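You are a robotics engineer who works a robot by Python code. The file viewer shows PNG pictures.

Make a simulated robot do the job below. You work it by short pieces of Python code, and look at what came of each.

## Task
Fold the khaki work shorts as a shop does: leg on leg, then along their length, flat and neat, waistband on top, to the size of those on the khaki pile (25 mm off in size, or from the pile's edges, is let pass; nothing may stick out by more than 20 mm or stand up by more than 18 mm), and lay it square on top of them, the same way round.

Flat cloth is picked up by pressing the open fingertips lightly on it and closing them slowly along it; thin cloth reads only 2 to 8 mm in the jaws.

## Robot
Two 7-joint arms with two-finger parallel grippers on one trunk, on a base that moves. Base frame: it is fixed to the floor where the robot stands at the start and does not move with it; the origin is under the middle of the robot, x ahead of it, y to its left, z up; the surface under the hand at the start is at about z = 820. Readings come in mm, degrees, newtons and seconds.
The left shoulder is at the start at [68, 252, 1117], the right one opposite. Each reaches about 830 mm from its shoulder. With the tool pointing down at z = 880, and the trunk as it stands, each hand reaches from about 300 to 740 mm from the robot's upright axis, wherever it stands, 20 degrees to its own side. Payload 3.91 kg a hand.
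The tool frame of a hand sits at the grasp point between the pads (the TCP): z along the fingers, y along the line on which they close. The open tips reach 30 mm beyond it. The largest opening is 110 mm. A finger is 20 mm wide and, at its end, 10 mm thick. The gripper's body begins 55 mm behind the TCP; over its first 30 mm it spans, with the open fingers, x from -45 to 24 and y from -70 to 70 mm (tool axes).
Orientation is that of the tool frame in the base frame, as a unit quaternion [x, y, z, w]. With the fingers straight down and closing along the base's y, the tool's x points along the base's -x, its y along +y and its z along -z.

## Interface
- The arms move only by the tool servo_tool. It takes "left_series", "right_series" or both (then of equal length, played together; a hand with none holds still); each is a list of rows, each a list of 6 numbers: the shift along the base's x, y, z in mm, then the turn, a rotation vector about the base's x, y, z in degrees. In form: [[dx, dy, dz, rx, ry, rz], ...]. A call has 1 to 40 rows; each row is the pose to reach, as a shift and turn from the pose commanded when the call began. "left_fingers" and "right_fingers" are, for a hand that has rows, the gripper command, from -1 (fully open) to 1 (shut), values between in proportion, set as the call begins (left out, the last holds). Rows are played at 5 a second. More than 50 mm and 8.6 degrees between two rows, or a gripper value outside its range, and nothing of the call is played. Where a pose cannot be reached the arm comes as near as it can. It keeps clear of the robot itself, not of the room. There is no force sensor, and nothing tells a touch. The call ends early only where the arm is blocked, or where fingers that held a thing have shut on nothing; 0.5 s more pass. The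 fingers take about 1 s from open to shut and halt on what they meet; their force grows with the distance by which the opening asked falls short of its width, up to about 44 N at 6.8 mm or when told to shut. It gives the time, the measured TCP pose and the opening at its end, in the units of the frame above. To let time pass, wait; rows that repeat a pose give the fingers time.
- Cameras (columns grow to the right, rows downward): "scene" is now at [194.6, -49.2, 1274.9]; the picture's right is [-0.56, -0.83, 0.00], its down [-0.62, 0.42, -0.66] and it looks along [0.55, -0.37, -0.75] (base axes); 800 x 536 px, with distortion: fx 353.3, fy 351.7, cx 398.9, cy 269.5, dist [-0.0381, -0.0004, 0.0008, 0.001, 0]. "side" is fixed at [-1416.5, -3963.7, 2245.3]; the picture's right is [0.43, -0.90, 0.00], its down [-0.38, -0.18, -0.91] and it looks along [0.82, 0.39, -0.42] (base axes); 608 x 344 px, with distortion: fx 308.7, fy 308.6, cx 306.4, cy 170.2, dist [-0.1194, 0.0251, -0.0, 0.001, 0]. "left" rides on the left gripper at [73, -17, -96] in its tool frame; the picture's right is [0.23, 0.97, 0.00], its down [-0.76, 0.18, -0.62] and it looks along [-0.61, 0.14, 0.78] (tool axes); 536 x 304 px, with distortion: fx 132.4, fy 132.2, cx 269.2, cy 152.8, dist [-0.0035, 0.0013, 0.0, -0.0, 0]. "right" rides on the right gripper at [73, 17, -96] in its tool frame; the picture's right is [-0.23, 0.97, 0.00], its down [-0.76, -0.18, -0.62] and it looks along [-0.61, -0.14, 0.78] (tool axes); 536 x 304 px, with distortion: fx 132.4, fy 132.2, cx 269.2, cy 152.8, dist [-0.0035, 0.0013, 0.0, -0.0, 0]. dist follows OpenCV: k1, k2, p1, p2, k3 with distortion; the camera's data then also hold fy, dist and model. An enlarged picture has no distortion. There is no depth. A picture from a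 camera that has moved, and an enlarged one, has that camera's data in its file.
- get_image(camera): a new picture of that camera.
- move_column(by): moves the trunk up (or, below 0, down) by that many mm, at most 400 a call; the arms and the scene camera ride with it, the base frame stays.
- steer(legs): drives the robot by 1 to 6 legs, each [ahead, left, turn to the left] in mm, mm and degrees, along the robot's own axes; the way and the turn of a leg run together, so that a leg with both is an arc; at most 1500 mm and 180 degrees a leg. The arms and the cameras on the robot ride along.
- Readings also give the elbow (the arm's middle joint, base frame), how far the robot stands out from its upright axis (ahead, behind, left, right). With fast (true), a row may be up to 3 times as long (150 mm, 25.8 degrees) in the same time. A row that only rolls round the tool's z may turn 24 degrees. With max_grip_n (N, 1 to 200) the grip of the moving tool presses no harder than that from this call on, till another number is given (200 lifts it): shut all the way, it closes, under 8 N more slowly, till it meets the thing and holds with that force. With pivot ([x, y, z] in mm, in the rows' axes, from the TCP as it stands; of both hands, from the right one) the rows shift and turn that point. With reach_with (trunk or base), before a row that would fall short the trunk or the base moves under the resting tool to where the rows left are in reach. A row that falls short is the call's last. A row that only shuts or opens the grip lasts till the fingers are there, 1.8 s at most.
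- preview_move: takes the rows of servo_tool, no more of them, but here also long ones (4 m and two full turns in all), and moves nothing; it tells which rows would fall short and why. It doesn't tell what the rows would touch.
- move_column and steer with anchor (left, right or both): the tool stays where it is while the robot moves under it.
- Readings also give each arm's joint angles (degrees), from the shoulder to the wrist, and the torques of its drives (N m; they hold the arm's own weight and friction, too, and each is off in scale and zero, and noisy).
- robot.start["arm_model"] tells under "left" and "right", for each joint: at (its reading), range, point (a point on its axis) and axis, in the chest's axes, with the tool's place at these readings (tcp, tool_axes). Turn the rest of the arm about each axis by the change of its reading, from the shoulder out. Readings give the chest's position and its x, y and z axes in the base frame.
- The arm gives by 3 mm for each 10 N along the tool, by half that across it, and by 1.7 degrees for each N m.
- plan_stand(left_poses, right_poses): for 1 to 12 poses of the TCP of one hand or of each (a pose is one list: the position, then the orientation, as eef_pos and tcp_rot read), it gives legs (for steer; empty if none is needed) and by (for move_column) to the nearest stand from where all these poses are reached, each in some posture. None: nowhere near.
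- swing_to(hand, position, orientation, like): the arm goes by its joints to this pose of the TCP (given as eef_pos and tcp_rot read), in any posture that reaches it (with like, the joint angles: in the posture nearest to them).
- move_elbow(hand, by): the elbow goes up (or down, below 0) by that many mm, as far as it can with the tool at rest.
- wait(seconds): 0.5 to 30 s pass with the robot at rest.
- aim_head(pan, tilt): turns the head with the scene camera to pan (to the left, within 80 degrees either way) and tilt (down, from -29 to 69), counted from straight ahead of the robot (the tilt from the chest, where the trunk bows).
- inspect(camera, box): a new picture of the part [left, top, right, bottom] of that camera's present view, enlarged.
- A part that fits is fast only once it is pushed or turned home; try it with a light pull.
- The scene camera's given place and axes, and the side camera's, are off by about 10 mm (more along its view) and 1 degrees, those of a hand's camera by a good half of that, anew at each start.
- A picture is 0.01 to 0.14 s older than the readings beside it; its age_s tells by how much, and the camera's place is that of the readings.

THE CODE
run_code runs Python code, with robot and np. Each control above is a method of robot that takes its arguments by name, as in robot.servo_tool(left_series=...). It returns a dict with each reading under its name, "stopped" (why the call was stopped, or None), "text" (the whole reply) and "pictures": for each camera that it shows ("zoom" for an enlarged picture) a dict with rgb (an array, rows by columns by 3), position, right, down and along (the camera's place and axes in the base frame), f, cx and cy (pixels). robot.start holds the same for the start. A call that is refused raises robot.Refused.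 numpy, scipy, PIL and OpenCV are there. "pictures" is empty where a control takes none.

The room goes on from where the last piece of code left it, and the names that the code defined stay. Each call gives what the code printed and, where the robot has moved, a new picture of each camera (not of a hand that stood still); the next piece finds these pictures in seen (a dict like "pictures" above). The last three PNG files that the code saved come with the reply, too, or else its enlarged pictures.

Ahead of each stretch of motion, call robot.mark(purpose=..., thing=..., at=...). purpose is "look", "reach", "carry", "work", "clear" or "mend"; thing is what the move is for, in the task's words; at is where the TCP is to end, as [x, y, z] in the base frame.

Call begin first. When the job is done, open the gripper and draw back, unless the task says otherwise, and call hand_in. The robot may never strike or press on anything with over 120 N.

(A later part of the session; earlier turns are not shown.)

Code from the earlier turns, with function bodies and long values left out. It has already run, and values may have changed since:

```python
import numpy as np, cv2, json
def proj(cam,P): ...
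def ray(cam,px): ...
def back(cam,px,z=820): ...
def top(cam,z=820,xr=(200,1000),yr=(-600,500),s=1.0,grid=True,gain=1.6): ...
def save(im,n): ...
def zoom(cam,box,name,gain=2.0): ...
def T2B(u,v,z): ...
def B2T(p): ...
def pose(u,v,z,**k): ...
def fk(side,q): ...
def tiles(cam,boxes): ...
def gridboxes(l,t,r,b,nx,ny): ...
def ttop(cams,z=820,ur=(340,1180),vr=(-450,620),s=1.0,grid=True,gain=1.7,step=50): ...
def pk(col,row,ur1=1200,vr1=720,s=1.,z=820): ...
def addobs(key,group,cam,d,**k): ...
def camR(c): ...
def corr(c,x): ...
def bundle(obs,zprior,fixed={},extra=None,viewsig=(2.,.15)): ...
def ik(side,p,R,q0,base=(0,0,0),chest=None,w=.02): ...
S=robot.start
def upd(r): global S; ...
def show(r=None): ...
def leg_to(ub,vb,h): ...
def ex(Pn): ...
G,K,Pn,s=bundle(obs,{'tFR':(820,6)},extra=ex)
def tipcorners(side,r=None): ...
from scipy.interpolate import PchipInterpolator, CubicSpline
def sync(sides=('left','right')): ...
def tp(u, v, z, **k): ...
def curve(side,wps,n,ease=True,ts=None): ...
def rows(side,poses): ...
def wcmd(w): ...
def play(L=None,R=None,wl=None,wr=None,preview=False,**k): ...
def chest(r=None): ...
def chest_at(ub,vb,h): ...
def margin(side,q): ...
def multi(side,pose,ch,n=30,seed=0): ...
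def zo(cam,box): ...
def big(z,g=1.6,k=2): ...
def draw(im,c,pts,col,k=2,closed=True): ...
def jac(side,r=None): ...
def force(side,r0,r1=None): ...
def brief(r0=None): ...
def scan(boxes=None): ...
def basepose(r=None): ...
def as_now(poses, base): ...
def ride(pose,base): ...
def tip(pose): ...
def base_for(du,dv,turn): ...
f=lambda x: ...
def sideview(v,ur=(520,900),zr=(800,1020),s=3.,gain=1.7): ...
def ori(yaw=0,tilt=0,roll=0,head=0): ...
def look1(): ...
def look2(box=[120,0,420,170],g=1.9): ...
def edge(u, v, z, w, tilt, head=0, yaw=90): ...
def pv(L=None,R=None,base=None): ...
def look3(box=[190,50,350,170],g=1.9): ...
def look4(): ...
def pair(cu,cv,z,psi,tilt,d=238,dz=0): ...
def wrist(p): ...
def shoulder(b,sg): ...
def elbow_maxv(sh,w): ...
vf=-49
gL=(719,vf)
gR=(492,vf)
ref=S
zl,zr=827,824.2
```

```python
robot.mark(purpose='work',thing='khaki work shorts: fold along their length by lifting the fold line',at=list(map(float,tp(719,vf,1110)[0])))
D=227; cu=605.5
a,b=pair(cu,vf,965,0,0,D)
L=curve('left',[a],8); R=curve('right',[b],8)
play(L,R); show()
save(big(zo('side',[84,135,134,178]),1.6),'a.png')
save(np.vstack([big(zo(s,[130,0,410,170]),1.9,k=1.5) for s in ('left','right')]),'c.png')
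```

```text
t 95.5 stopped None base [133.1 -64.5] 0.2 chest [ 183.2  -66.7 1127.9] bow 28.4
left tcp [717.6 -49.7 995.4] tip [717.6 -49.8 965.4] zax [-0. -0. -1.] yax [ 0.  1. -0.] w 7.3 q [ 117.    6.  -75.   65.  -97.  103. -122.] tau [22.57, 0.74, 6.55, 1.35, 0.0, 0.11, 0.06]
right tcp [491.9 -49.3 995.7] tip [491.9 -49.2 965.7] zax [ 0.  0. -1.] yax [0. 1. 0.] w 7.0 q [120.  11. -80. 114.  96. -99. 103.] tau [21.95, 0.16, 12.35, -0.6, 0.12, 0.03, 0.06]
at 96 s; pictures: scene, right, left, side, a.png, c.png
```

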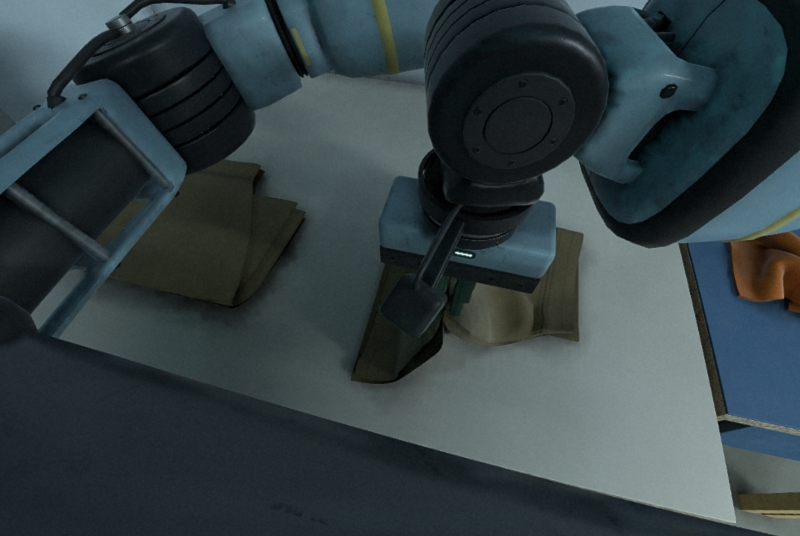

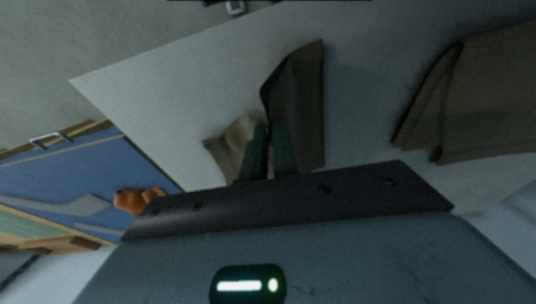

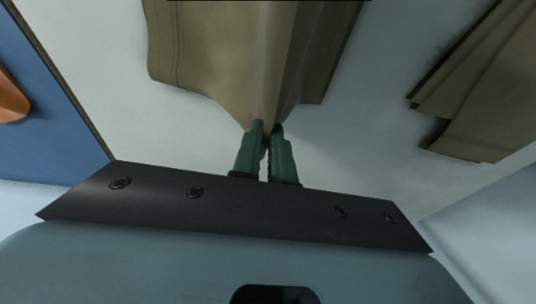

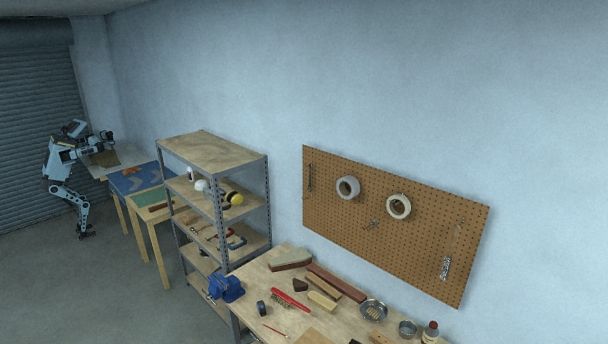

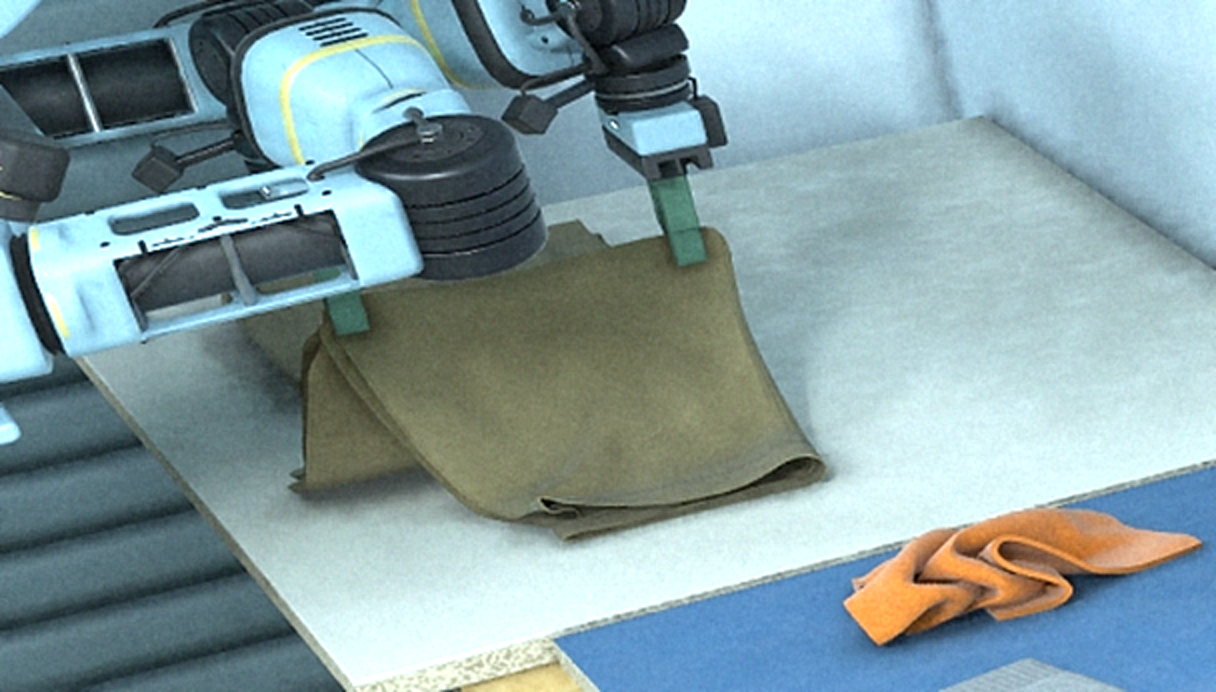

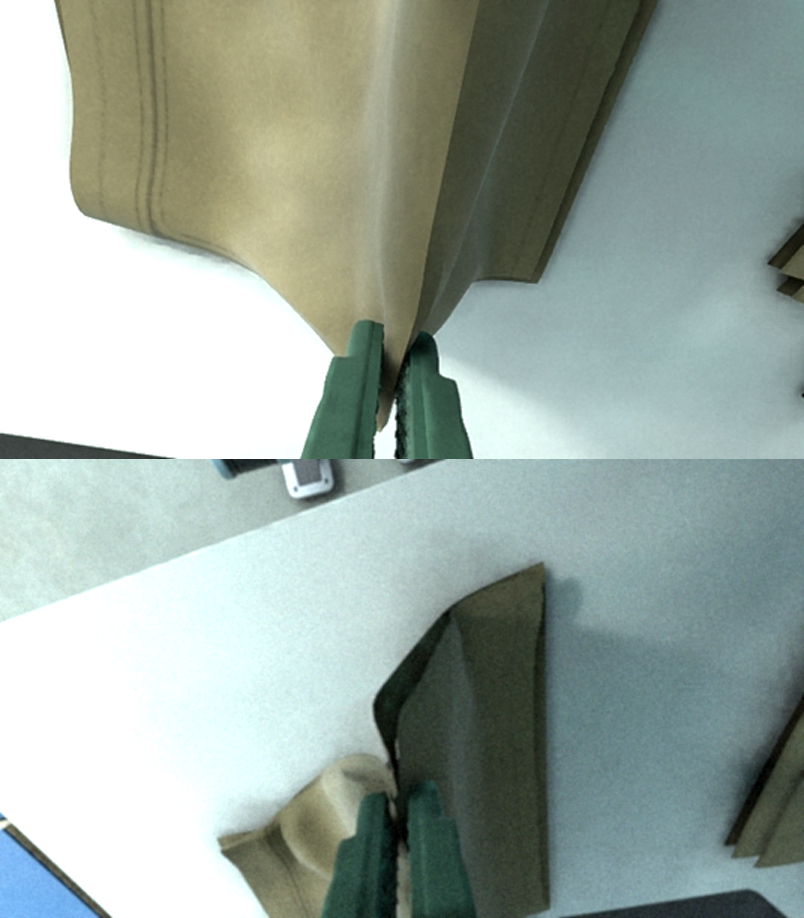

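```python
B3=(85,45,23); cv_=369
endp=pair(762,cv_,1116,90,45,D)
e=[as_now([p],B3)[0] for p in endp]; ce=(tip(e[0])+tip(e[1]))/2; psi_e=90-(B3[2]-basepose()[2]); print(ce,psi_e)
key=np.array([[0,cu,vf,965,0,0],[.28,615,vf,1060,2,2],[.45,665,vf,1102,14,10],[.72,780,(vf+ce[1])/2,1116,42,30],[1,ce[0],ce[1],1116,psi_e,45]])
n=24; s=np.arange(1,n+1)/n; s=.6*s+.4*(3*s*s-2*s**3); K_=PchipInterpolator(key[:,0],key[:,1:])(s)
seq=[pair(*k,D) for k in K_]; L=[p[0] for p in seq]; R=[p[1] for p in seq]
down=[pair(640,cv_,990,90,50,D),pair(500,cv_,862,90,55,D),pair(455,cv_,870,90,50,D)]
print(pv(L+as_now([p[0] for p in down],B3),R+as_now([p[1] for p in down],B3)))
print(max(np.linalg.norm(a[0]-b[0]) for X in (L,R) for a,b in zip(X,X[1:])),max(np.degrees((a[1]*b[1].inv()).magnitude()) for a,b in zip(L,L[1:])))
t=pv(L,R); print(t)
if t.startswith('every'):
    robot.mark(purpose='carry',thing='folded khaki work shorts to the khaki pile',at=list(map(float,down[1][0][0])))
    play(L,R); show(); print(B2T(S['left_elbow']),B2T(S['right_elbow']))
    save(big(zo('side',[88,122,148,175]),1.6),'a.png')
    save(np.vstack([big(zo(s,[200,30,480,220]),1.9,k=1.5) for s in ('left','right')]),'c.png')
```

```text
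[ 882.77607224  -28.17403229 1116.        ] 67.2
every row is in reach
26.539945524354067 6.763554899116686
every row is in reach
t 101.6 stopped None base [133.1 -64.5] 0.2 chest [ 183.4  -66.7 1126.9] bow 28.4
left tcp [ 906.6   83.7 1136.9] tip [ 926.2   75.5 1115.7] zax [ 0.65 -0.27 -0.71] yax [-0.65  0.28 -0.71] w 7.0 q [ 127.   19.  -74.   51. -103.   65.  -80.] tau [25.08, 0.76, 6.2, 1.41, -0.01, -1.06, 0.11]
right tcp [ 818.5 -124.9 1137.7] tip [ 838.1 -133.1 1116.5] zax [ 0.65 -0.27 -0.71] yax [-0.65  0.28 -0.71] w 6.5 q [ 144.    4. -105.   65.   74.  -83.   -7.] tau [29.71, 2.12, 10.02, -3.3, -0.65, -0.02, -0.13]
[ 520.51747329  265.86946044 1172.        ] [ 504.87939685 -315.61781419 1256.5       ]
at 104 s; pictures: scene, right, left, side, a.png, c.png
```

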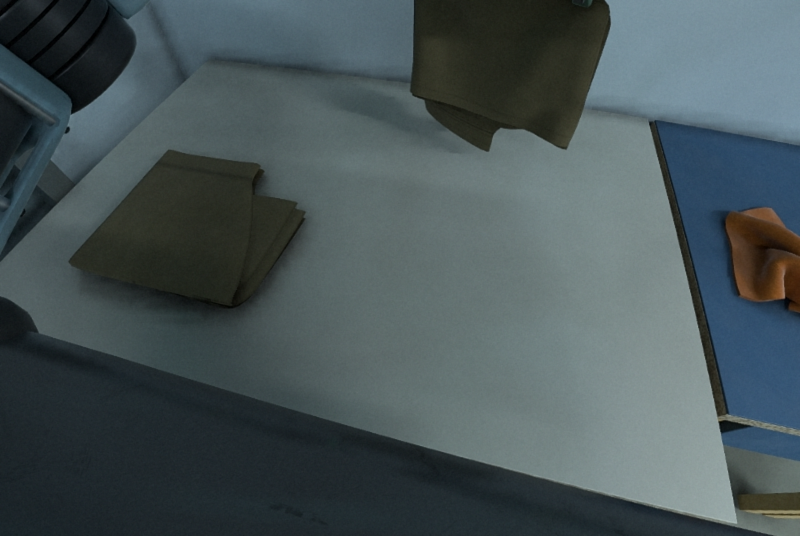

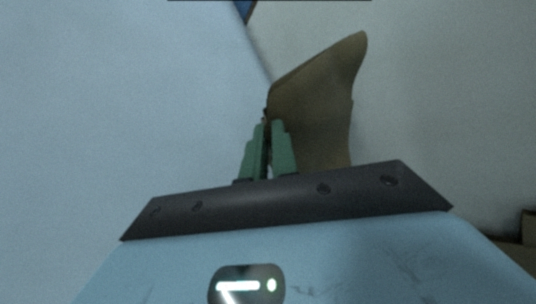

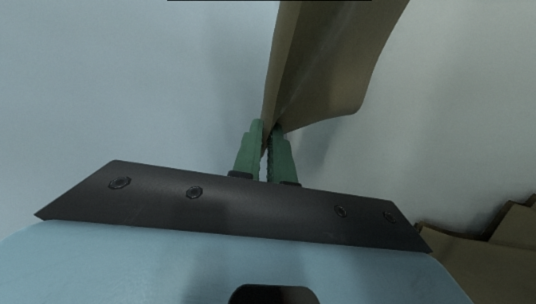

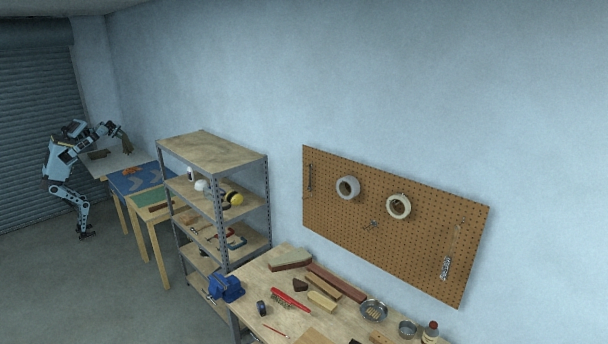

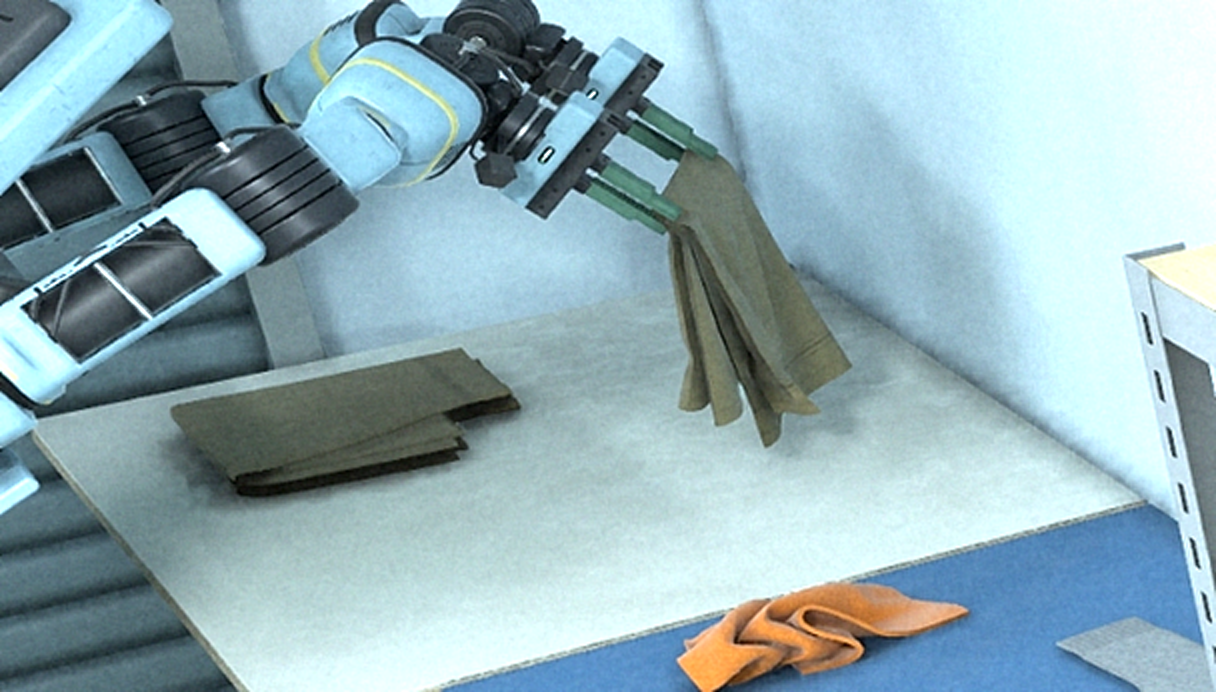

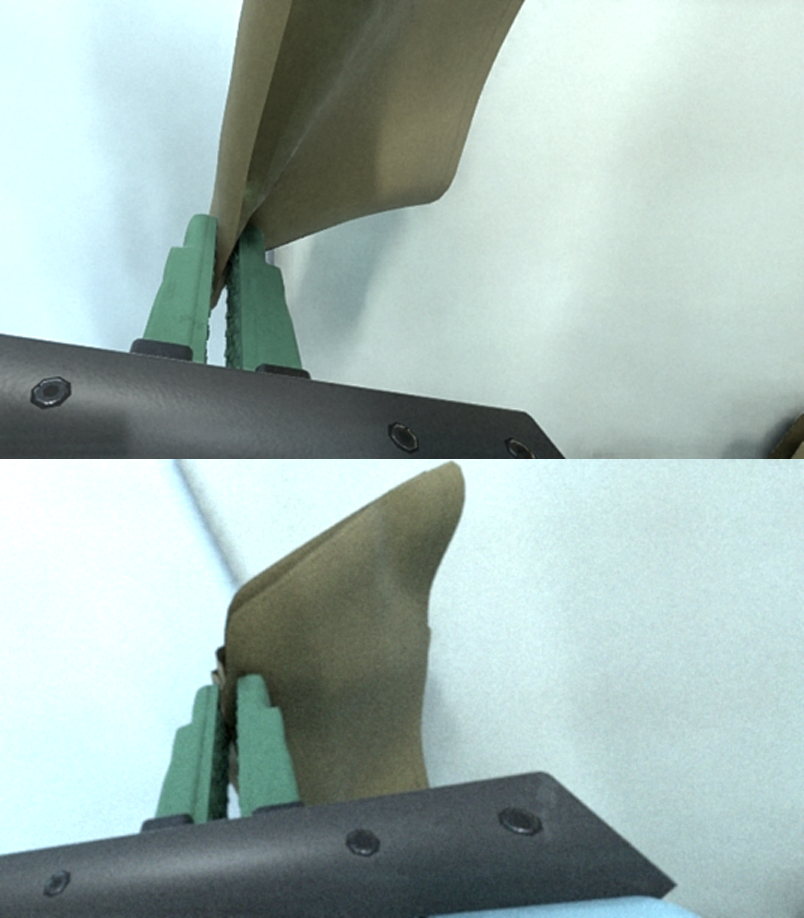

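```python
Hp=scan(gridboxes(50,130,330,330,2,2)); save(ttop(Hp,z=848,ur=(430,790),vr=(150,560),s=2.4,gain=2.2,step=20),'b.png')
sync()
upd(robot.steer(legs=[leg_to(*B3)])); show(); sync(); print(B2T(S['left_elbow']),B2T(S['right_elbow']),S['stands out'])
save(sideview(300,ur=(400,950),zr=(790,1170),s=2),'a.png')
save(big(zo('scene',[200,0,620,330]),2.0,1.3),'c.png')
```

```text
t 105.9 stopped None base [85.6 44.1] 22.5 chest [ 131.4   62.8 1126.9] bow 28.4
left tcp [ 739.7  481.9 1136.9] tip [ 760.9  481.8 1115.7] zax [ 0.71 -0.   -0.71] yax [-0.71  0.   -0.71] w 6.8 q [ 127.   19.  -74.   51. -103.   65.  -80.] tau [24.76, 1.49, 6.25, 1.48, -0.04, -1.03, 0.16]
right tcp [ 738.8  255.1 1137.8] tip [ 760.1  255.2 1116.6] zax [ 0.71  0.   -0.71] yax [-0.71 -0.   -0.71] w 6.5 q [ 144.    5. -105.   65.   74.  -83.   -7.] tau [28.85, 1.59, 9.86, -3.56, -0.75, -0.02, -0.06]
[ 313.028451    499.84797575 1171.8       ] [ 524.71693412  -43.87879948 1256.1       ] [810.0, 300.0, 410.0, 320.0]
at 108 s; pictures: scene, right, left, side, b.png, a.png, c.png
```

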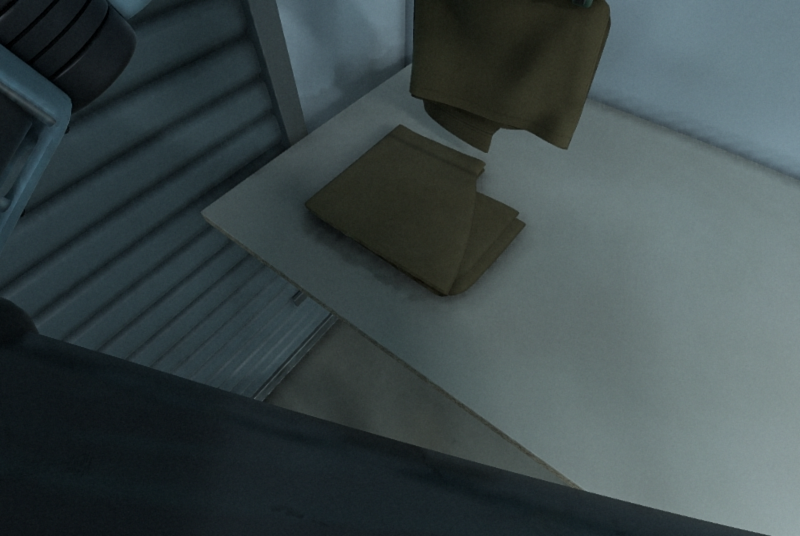

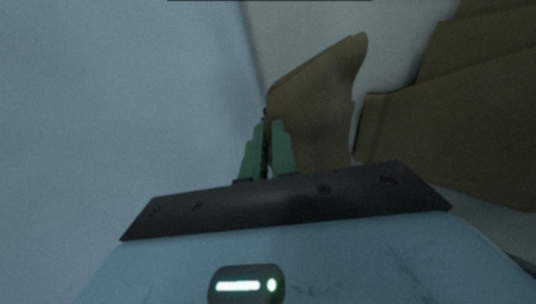

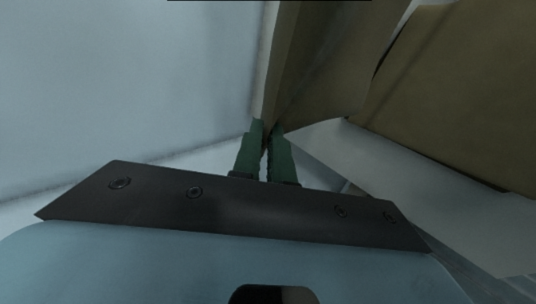

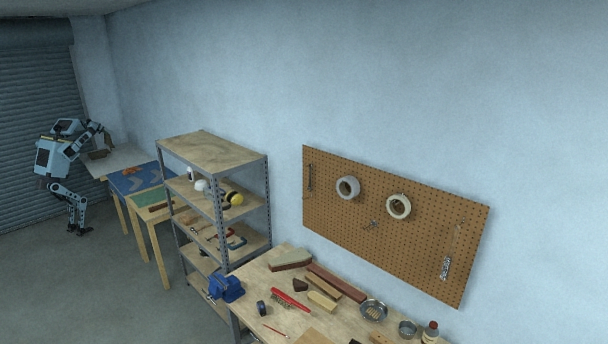

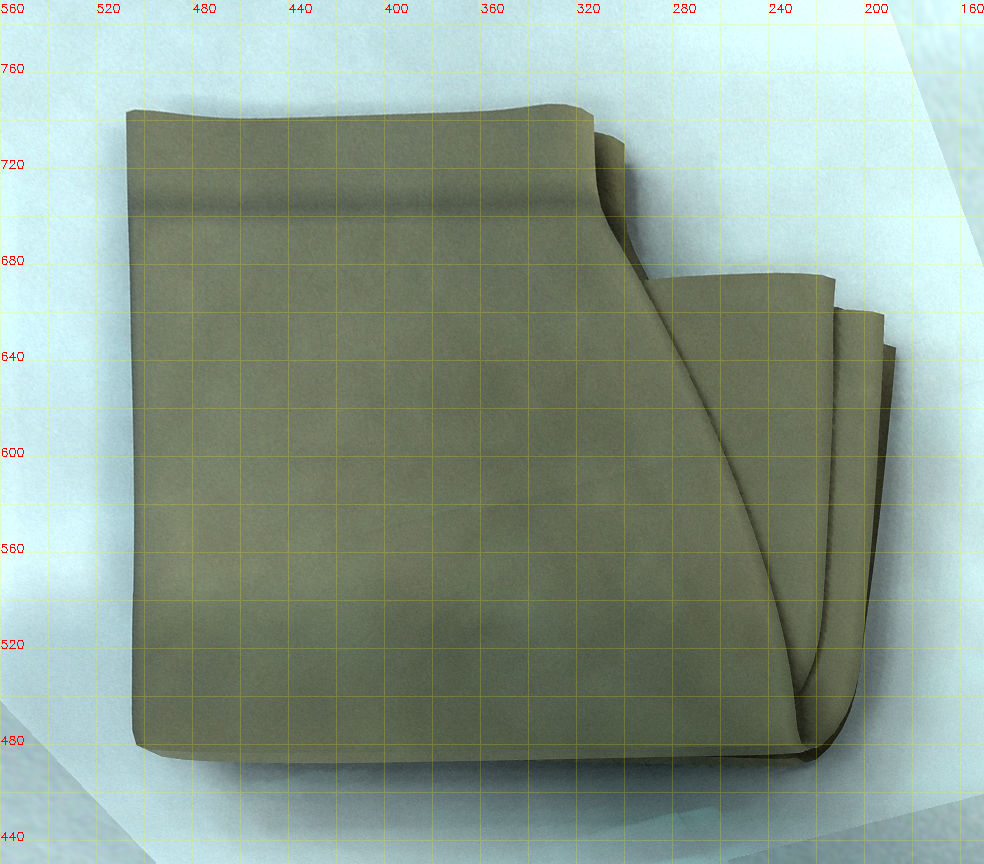

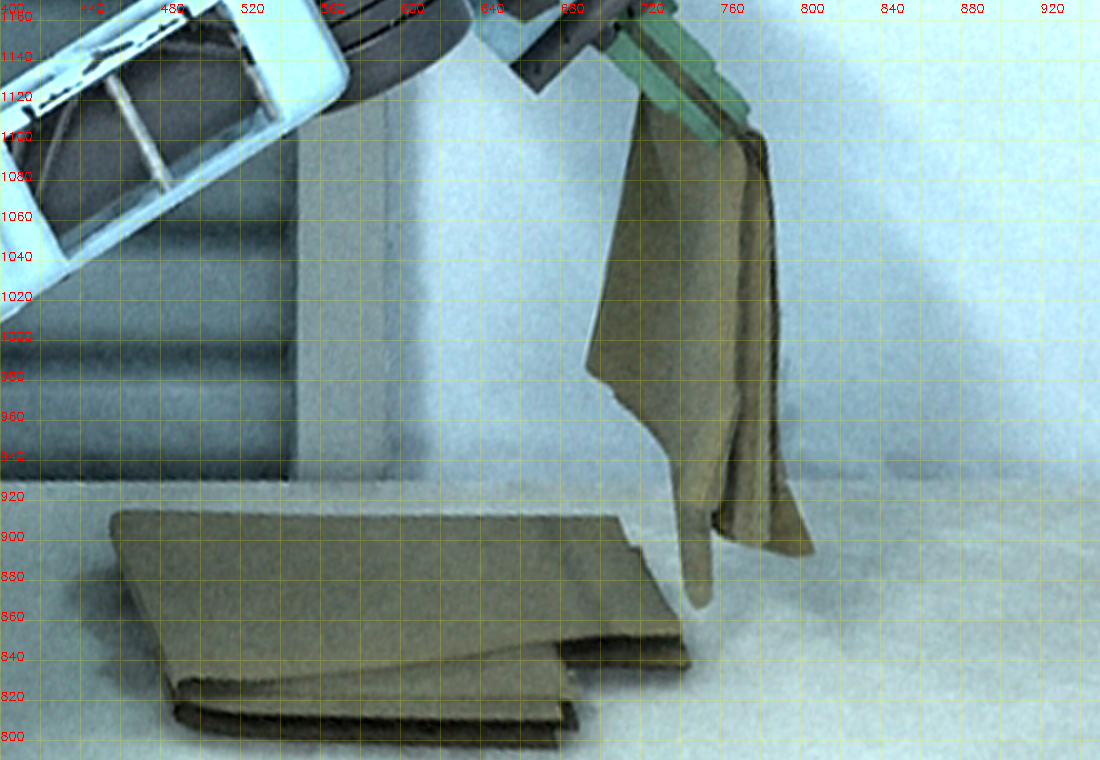

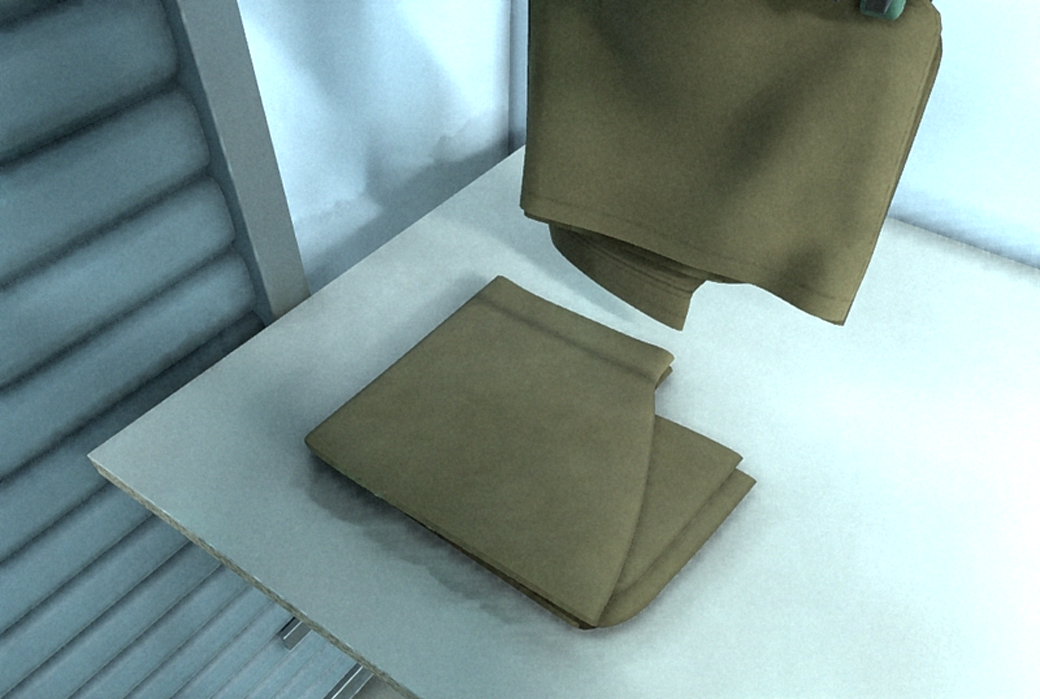

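```python
cv_=369.5
seq=[pair(*k,D) for k in PchipInterpolator([0,.5,1],[[760.5,368.5,1116,90,45],[695,cv_,1054,90,47],[622,cv_,980,90,51]])(np.linspace(0,1,13)[1:])]
L=[p[0] for p in seq]; R=[p[1] for p in seq]
t=pv(L,R); print(t)
def look5():
    save(sideview(280,ur=(420,820),zr=(800,1030),s=3),'a.png')
    save(big(zo('scene',[270,60,590,320]),2.0,1.3),'b.png')
    save(np.vstack([big(zo(s,[190,10,470,200]),2.0,k=1.5) for s in ('left','right')]),'c.png')
if t.startswith('every'):
    play(L,R); show(); print(B2T(S['left_elbow']),B2T(S['right_elbow'])); look5()
```

```text
every row is in reach
t 111.9 stopped None base [85.5 44.2] 22.5 chest [ 131.6   62.4 1126.6] bow 28.5
left tcp [598.4 482.4 999. ] tip [621.7 482.4 980.1] zax [ 0.78 -0.   -0.63] yax [-0.63  0.   -0.78] w 6.8 q [ 109.   50.  -77.  104. -123.   54.  -52.] tau [18.33, 2.1, 8.45, 0.73, -0.27, -0.55, 0.01]
right tcp [598.4 255.4 999.2] tip [621.7 255.3 980.3] zax [ 0.78 -0.   -0.63] yax [-0.63  0.   -0.78] w 6.5 q [ 139.    1. -112.   98.   63.  -91.   30.] tau [24.84, 2.27, 10.87, -3.13, -0.52, -0.57, -0.17]
[ 172.79122636  611.85909497 1086.        ] [ 527.9451182   -22.74141962 1226.1       ]
at 112 s; pictures: scene, right, left, side, a.png, b.png, c.png
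```

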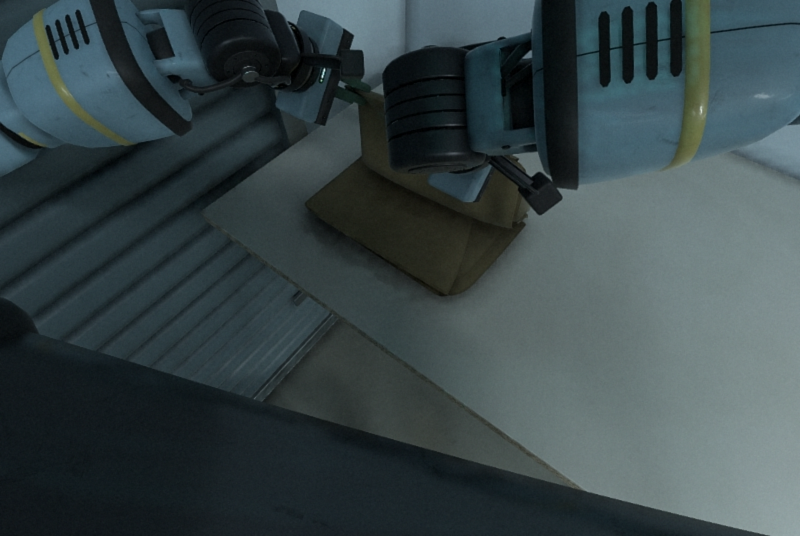

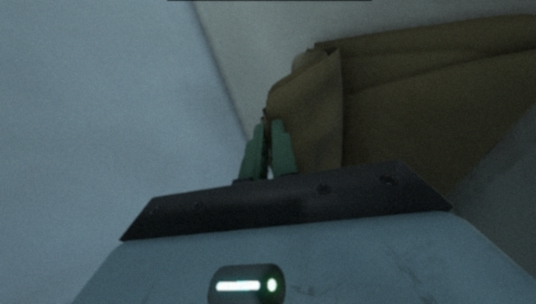

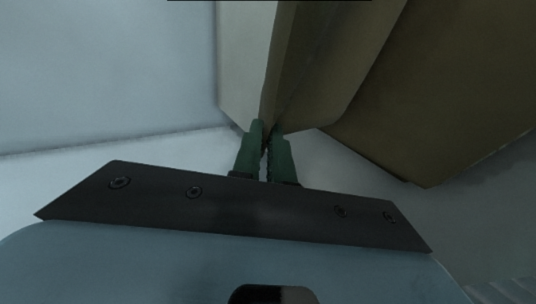

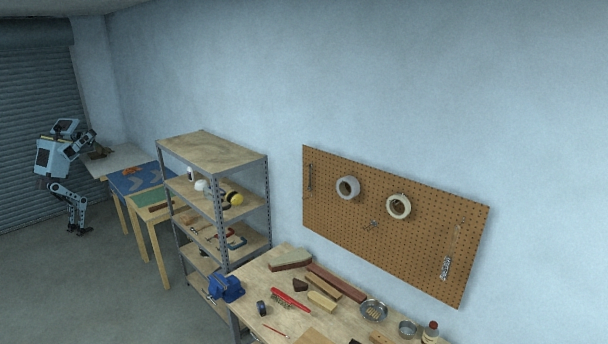

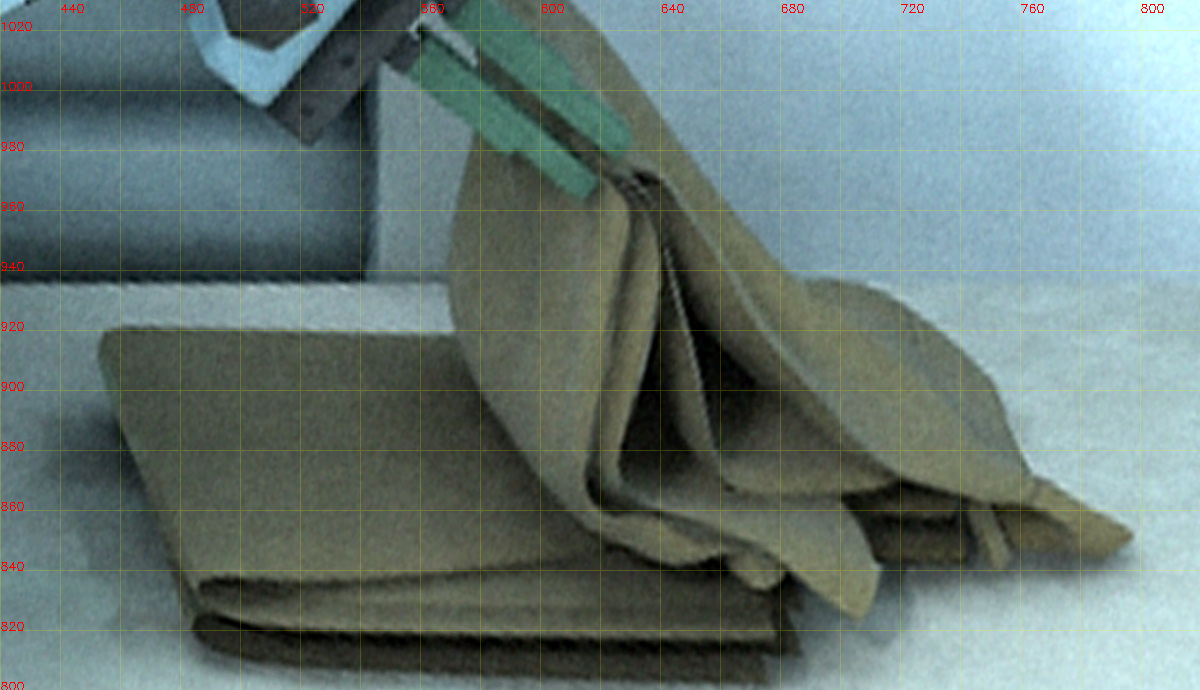

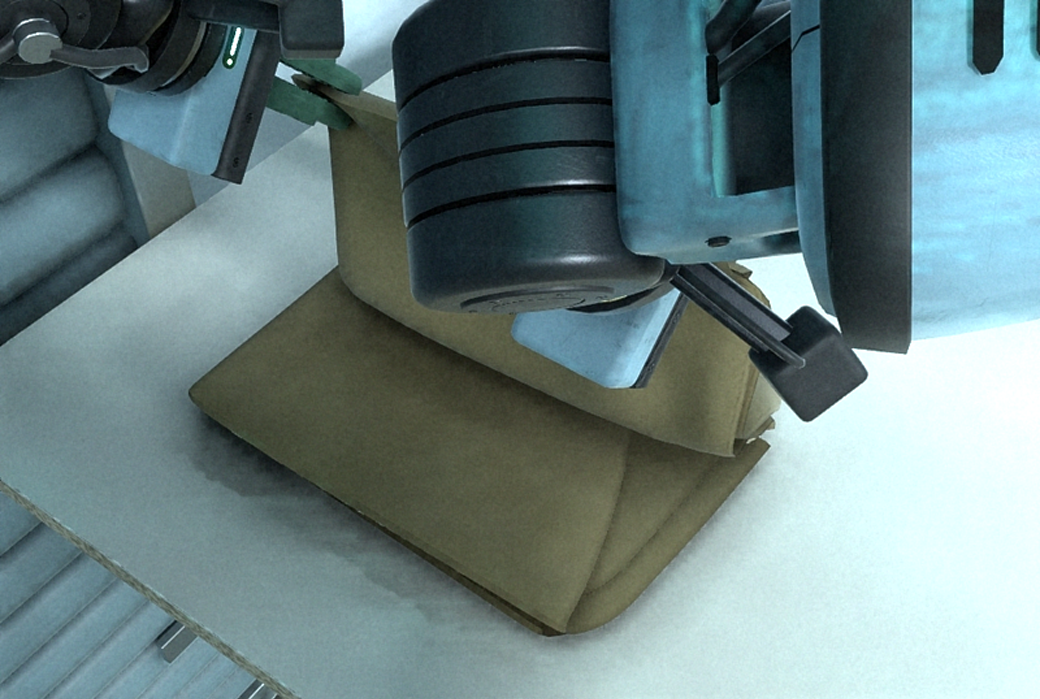

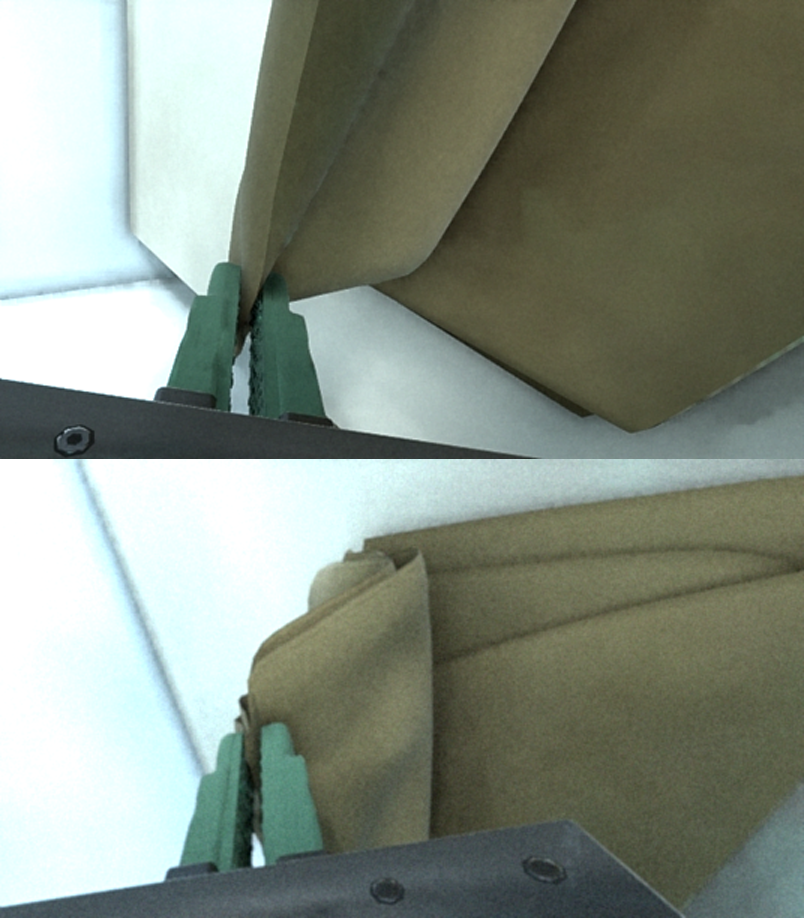

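```python
z=zo('scene',[230,270,370,420]); c=corr(z,G['scene']); im=big(z,2.4,1.3)
for v,col in ((680,(255,0,0)),(700,(255,255,0)),(720,(0,255,0)),(740,(0,255,255)),(760,(255,0,255))):
    draw(im,c,np.array([T2B(u,v,0) for u in (350,900)]),col,1.3,False)
save(im,'a.png'); print(S['stands out'])
save(big(zo('side',[40,105,120,175]),1.5),'b.png')
```

```text
[670.0, 300.0, 560.0, 320.0]
at 112 s; pictures: a.png, b.png
```

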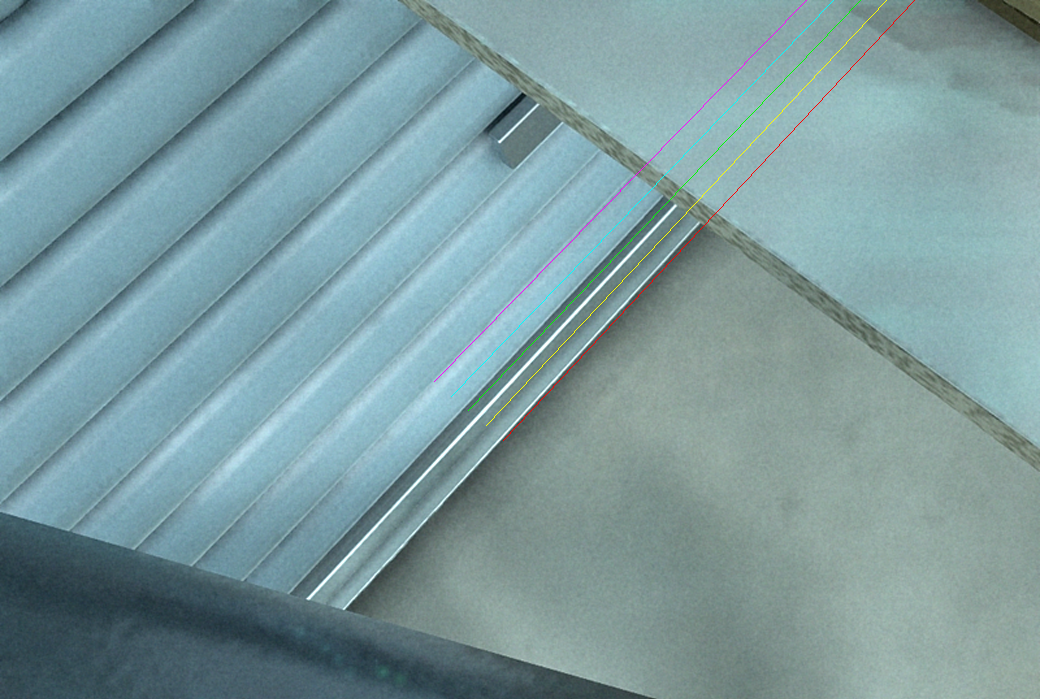

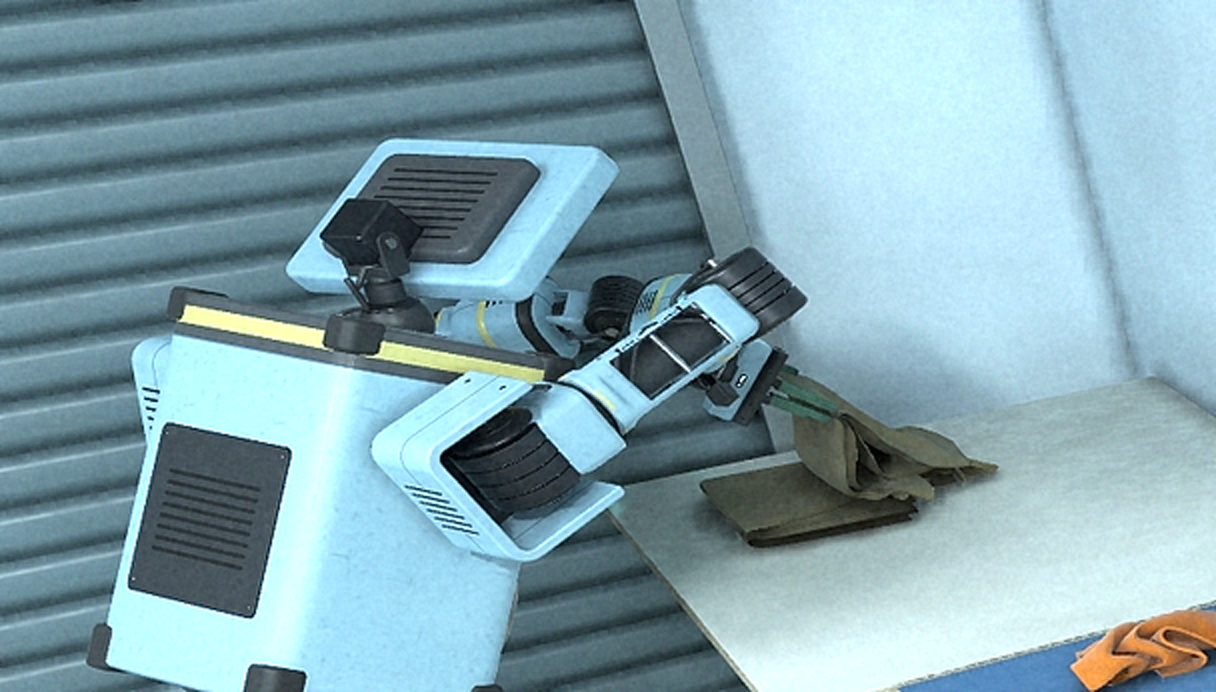

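```python
B4=(35,5,22.5)
down=[pair(622,cv_,980,90,51,D),pair(560,cv_,920,90,53,D),pair(500,cv_,862,90,55,D),pair(450,cv_,866,90,52,D),pair(440,cv_,920,90,35,D)]
print(max(elbow_maxv(shoulder(B4,1),wrist(p[0])) for p in down))
t=pv([p[0] for p in down],[p[1] for p in down],B4); print(t)
if t.startswith('every'):
    upd(robot.steer(legs=[leg_to(*B4)],anchor='both')); show(); sync(); print(B2T(S['left_elbow']),B2T(S['right_elbow']))
```

```text
597.6394954516941
every row is in reach
t 114.4 stopped None base [36.   4.9] 22.7 chest [  81.8   23.7 1127. ] bow 28.4
left tcp [599.4 482.9 999.5] tip [622.8 483.1 980.7] zax [ 0.78  0.01 -0.63] yax [-0.63  0.   -0.78] w 6.8 q [ 110.   44.  -77.   88. -117.   50.  -63.] tau [20.2, 2.76, 8.39, 1.33, -0.32, -0.84, 0.16]
right tcp [599.5 257.1 999.4] tip [622.8 256.9 980.5] zax [ 0.78 -0.   -0.63] yax [-0.63 -0.   -0.78] w 6.5 q [ 136.   -3. -112.   81.   62.  -85.   20.] tau [26.7, 1.96, 9.99, -3.1, -0.61, -0.44, -0.08]
[ 154.15930196  557.72027901 1086.        ] [ 471.24364258  -37.19246327 1208.        ]
at 115 s; pictures: scene, side
```

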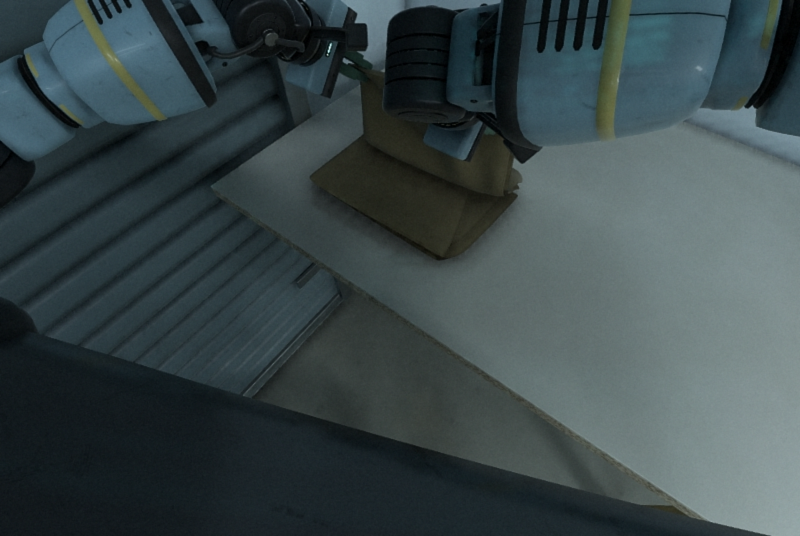

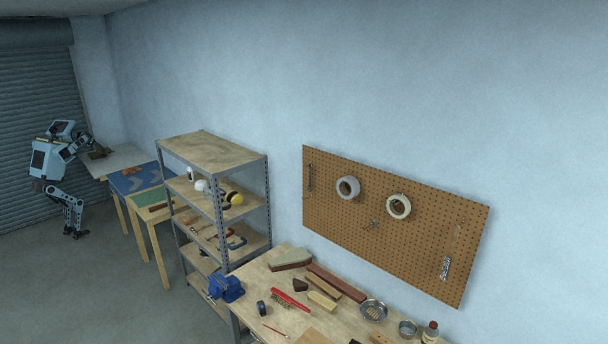

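```python
seq=[pair(*k,D) for k in PchipInterpolator([0,.5,1],[[622.8,370,980.6,90,51],[566,cv_,920,90,53],[514,cv_,870,90,56]])(np.linspace(0,1,11)[1:])]
L=[p[0] for p in seq]; R=[p[1] for p in seq]
t=pv(L,R); print(t)
def look6(zz=862):
    save(sideview(280,ur=(420,820),zr=(800,950),s=3),'a.png')
    H=scan(gridboxes(280,70,560,280,2,2)); save(ttop(H,z=zz,ur=(430,810),vr=(140,560),s=2.3,gain=2.2,step=20),'b.png')
    save(np.vstack([big(zo(s,[160,0,440,190]),2.0,k=1.5) for s in ('left','right')]),'c.png')
if t.startswith('every'):
    play(L,R); show(); print(B2T(S['left_elbow']),B2T(S['right_elbow'])); look6()
```

```text
every row is in reach
t 117.1 stopped None base [36.   4.9] 22.7 chest [  81.8   23.5 1127.3] bow 28.4
left tcp [489.6 483.  888.2] tip [514.5 482.9 871.5] zax [ 0.83 -0.   -0.56] yax [-0.56  0.   -0.83] w 6.8 q [  89.   62.  -76.  110. -142.   36.  -46.] tau [12.09, 5.81, 6.43, 1.86, 0.05, -0.02, 0.13]
right tcp [489.3 256.2 886.9] tip [514.2 256.1 870.2] zax [ 0.83 -0.   -0.56] yax [-0.56  0.01 -0.83] w 6.5 q [ 126.  -13. -119.   90.   54.  -95.   44.] tau [20.98, 1.05, 9.94, -1.56, -0.21, -0.39, -0.09]
[  43.37253164  583.94491478 1036.1       ] [ 447.93235048   15.15286756 1147.        ]
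at 123 s; pictures: scene, right, left, side, a.png, b.png, c.png
```

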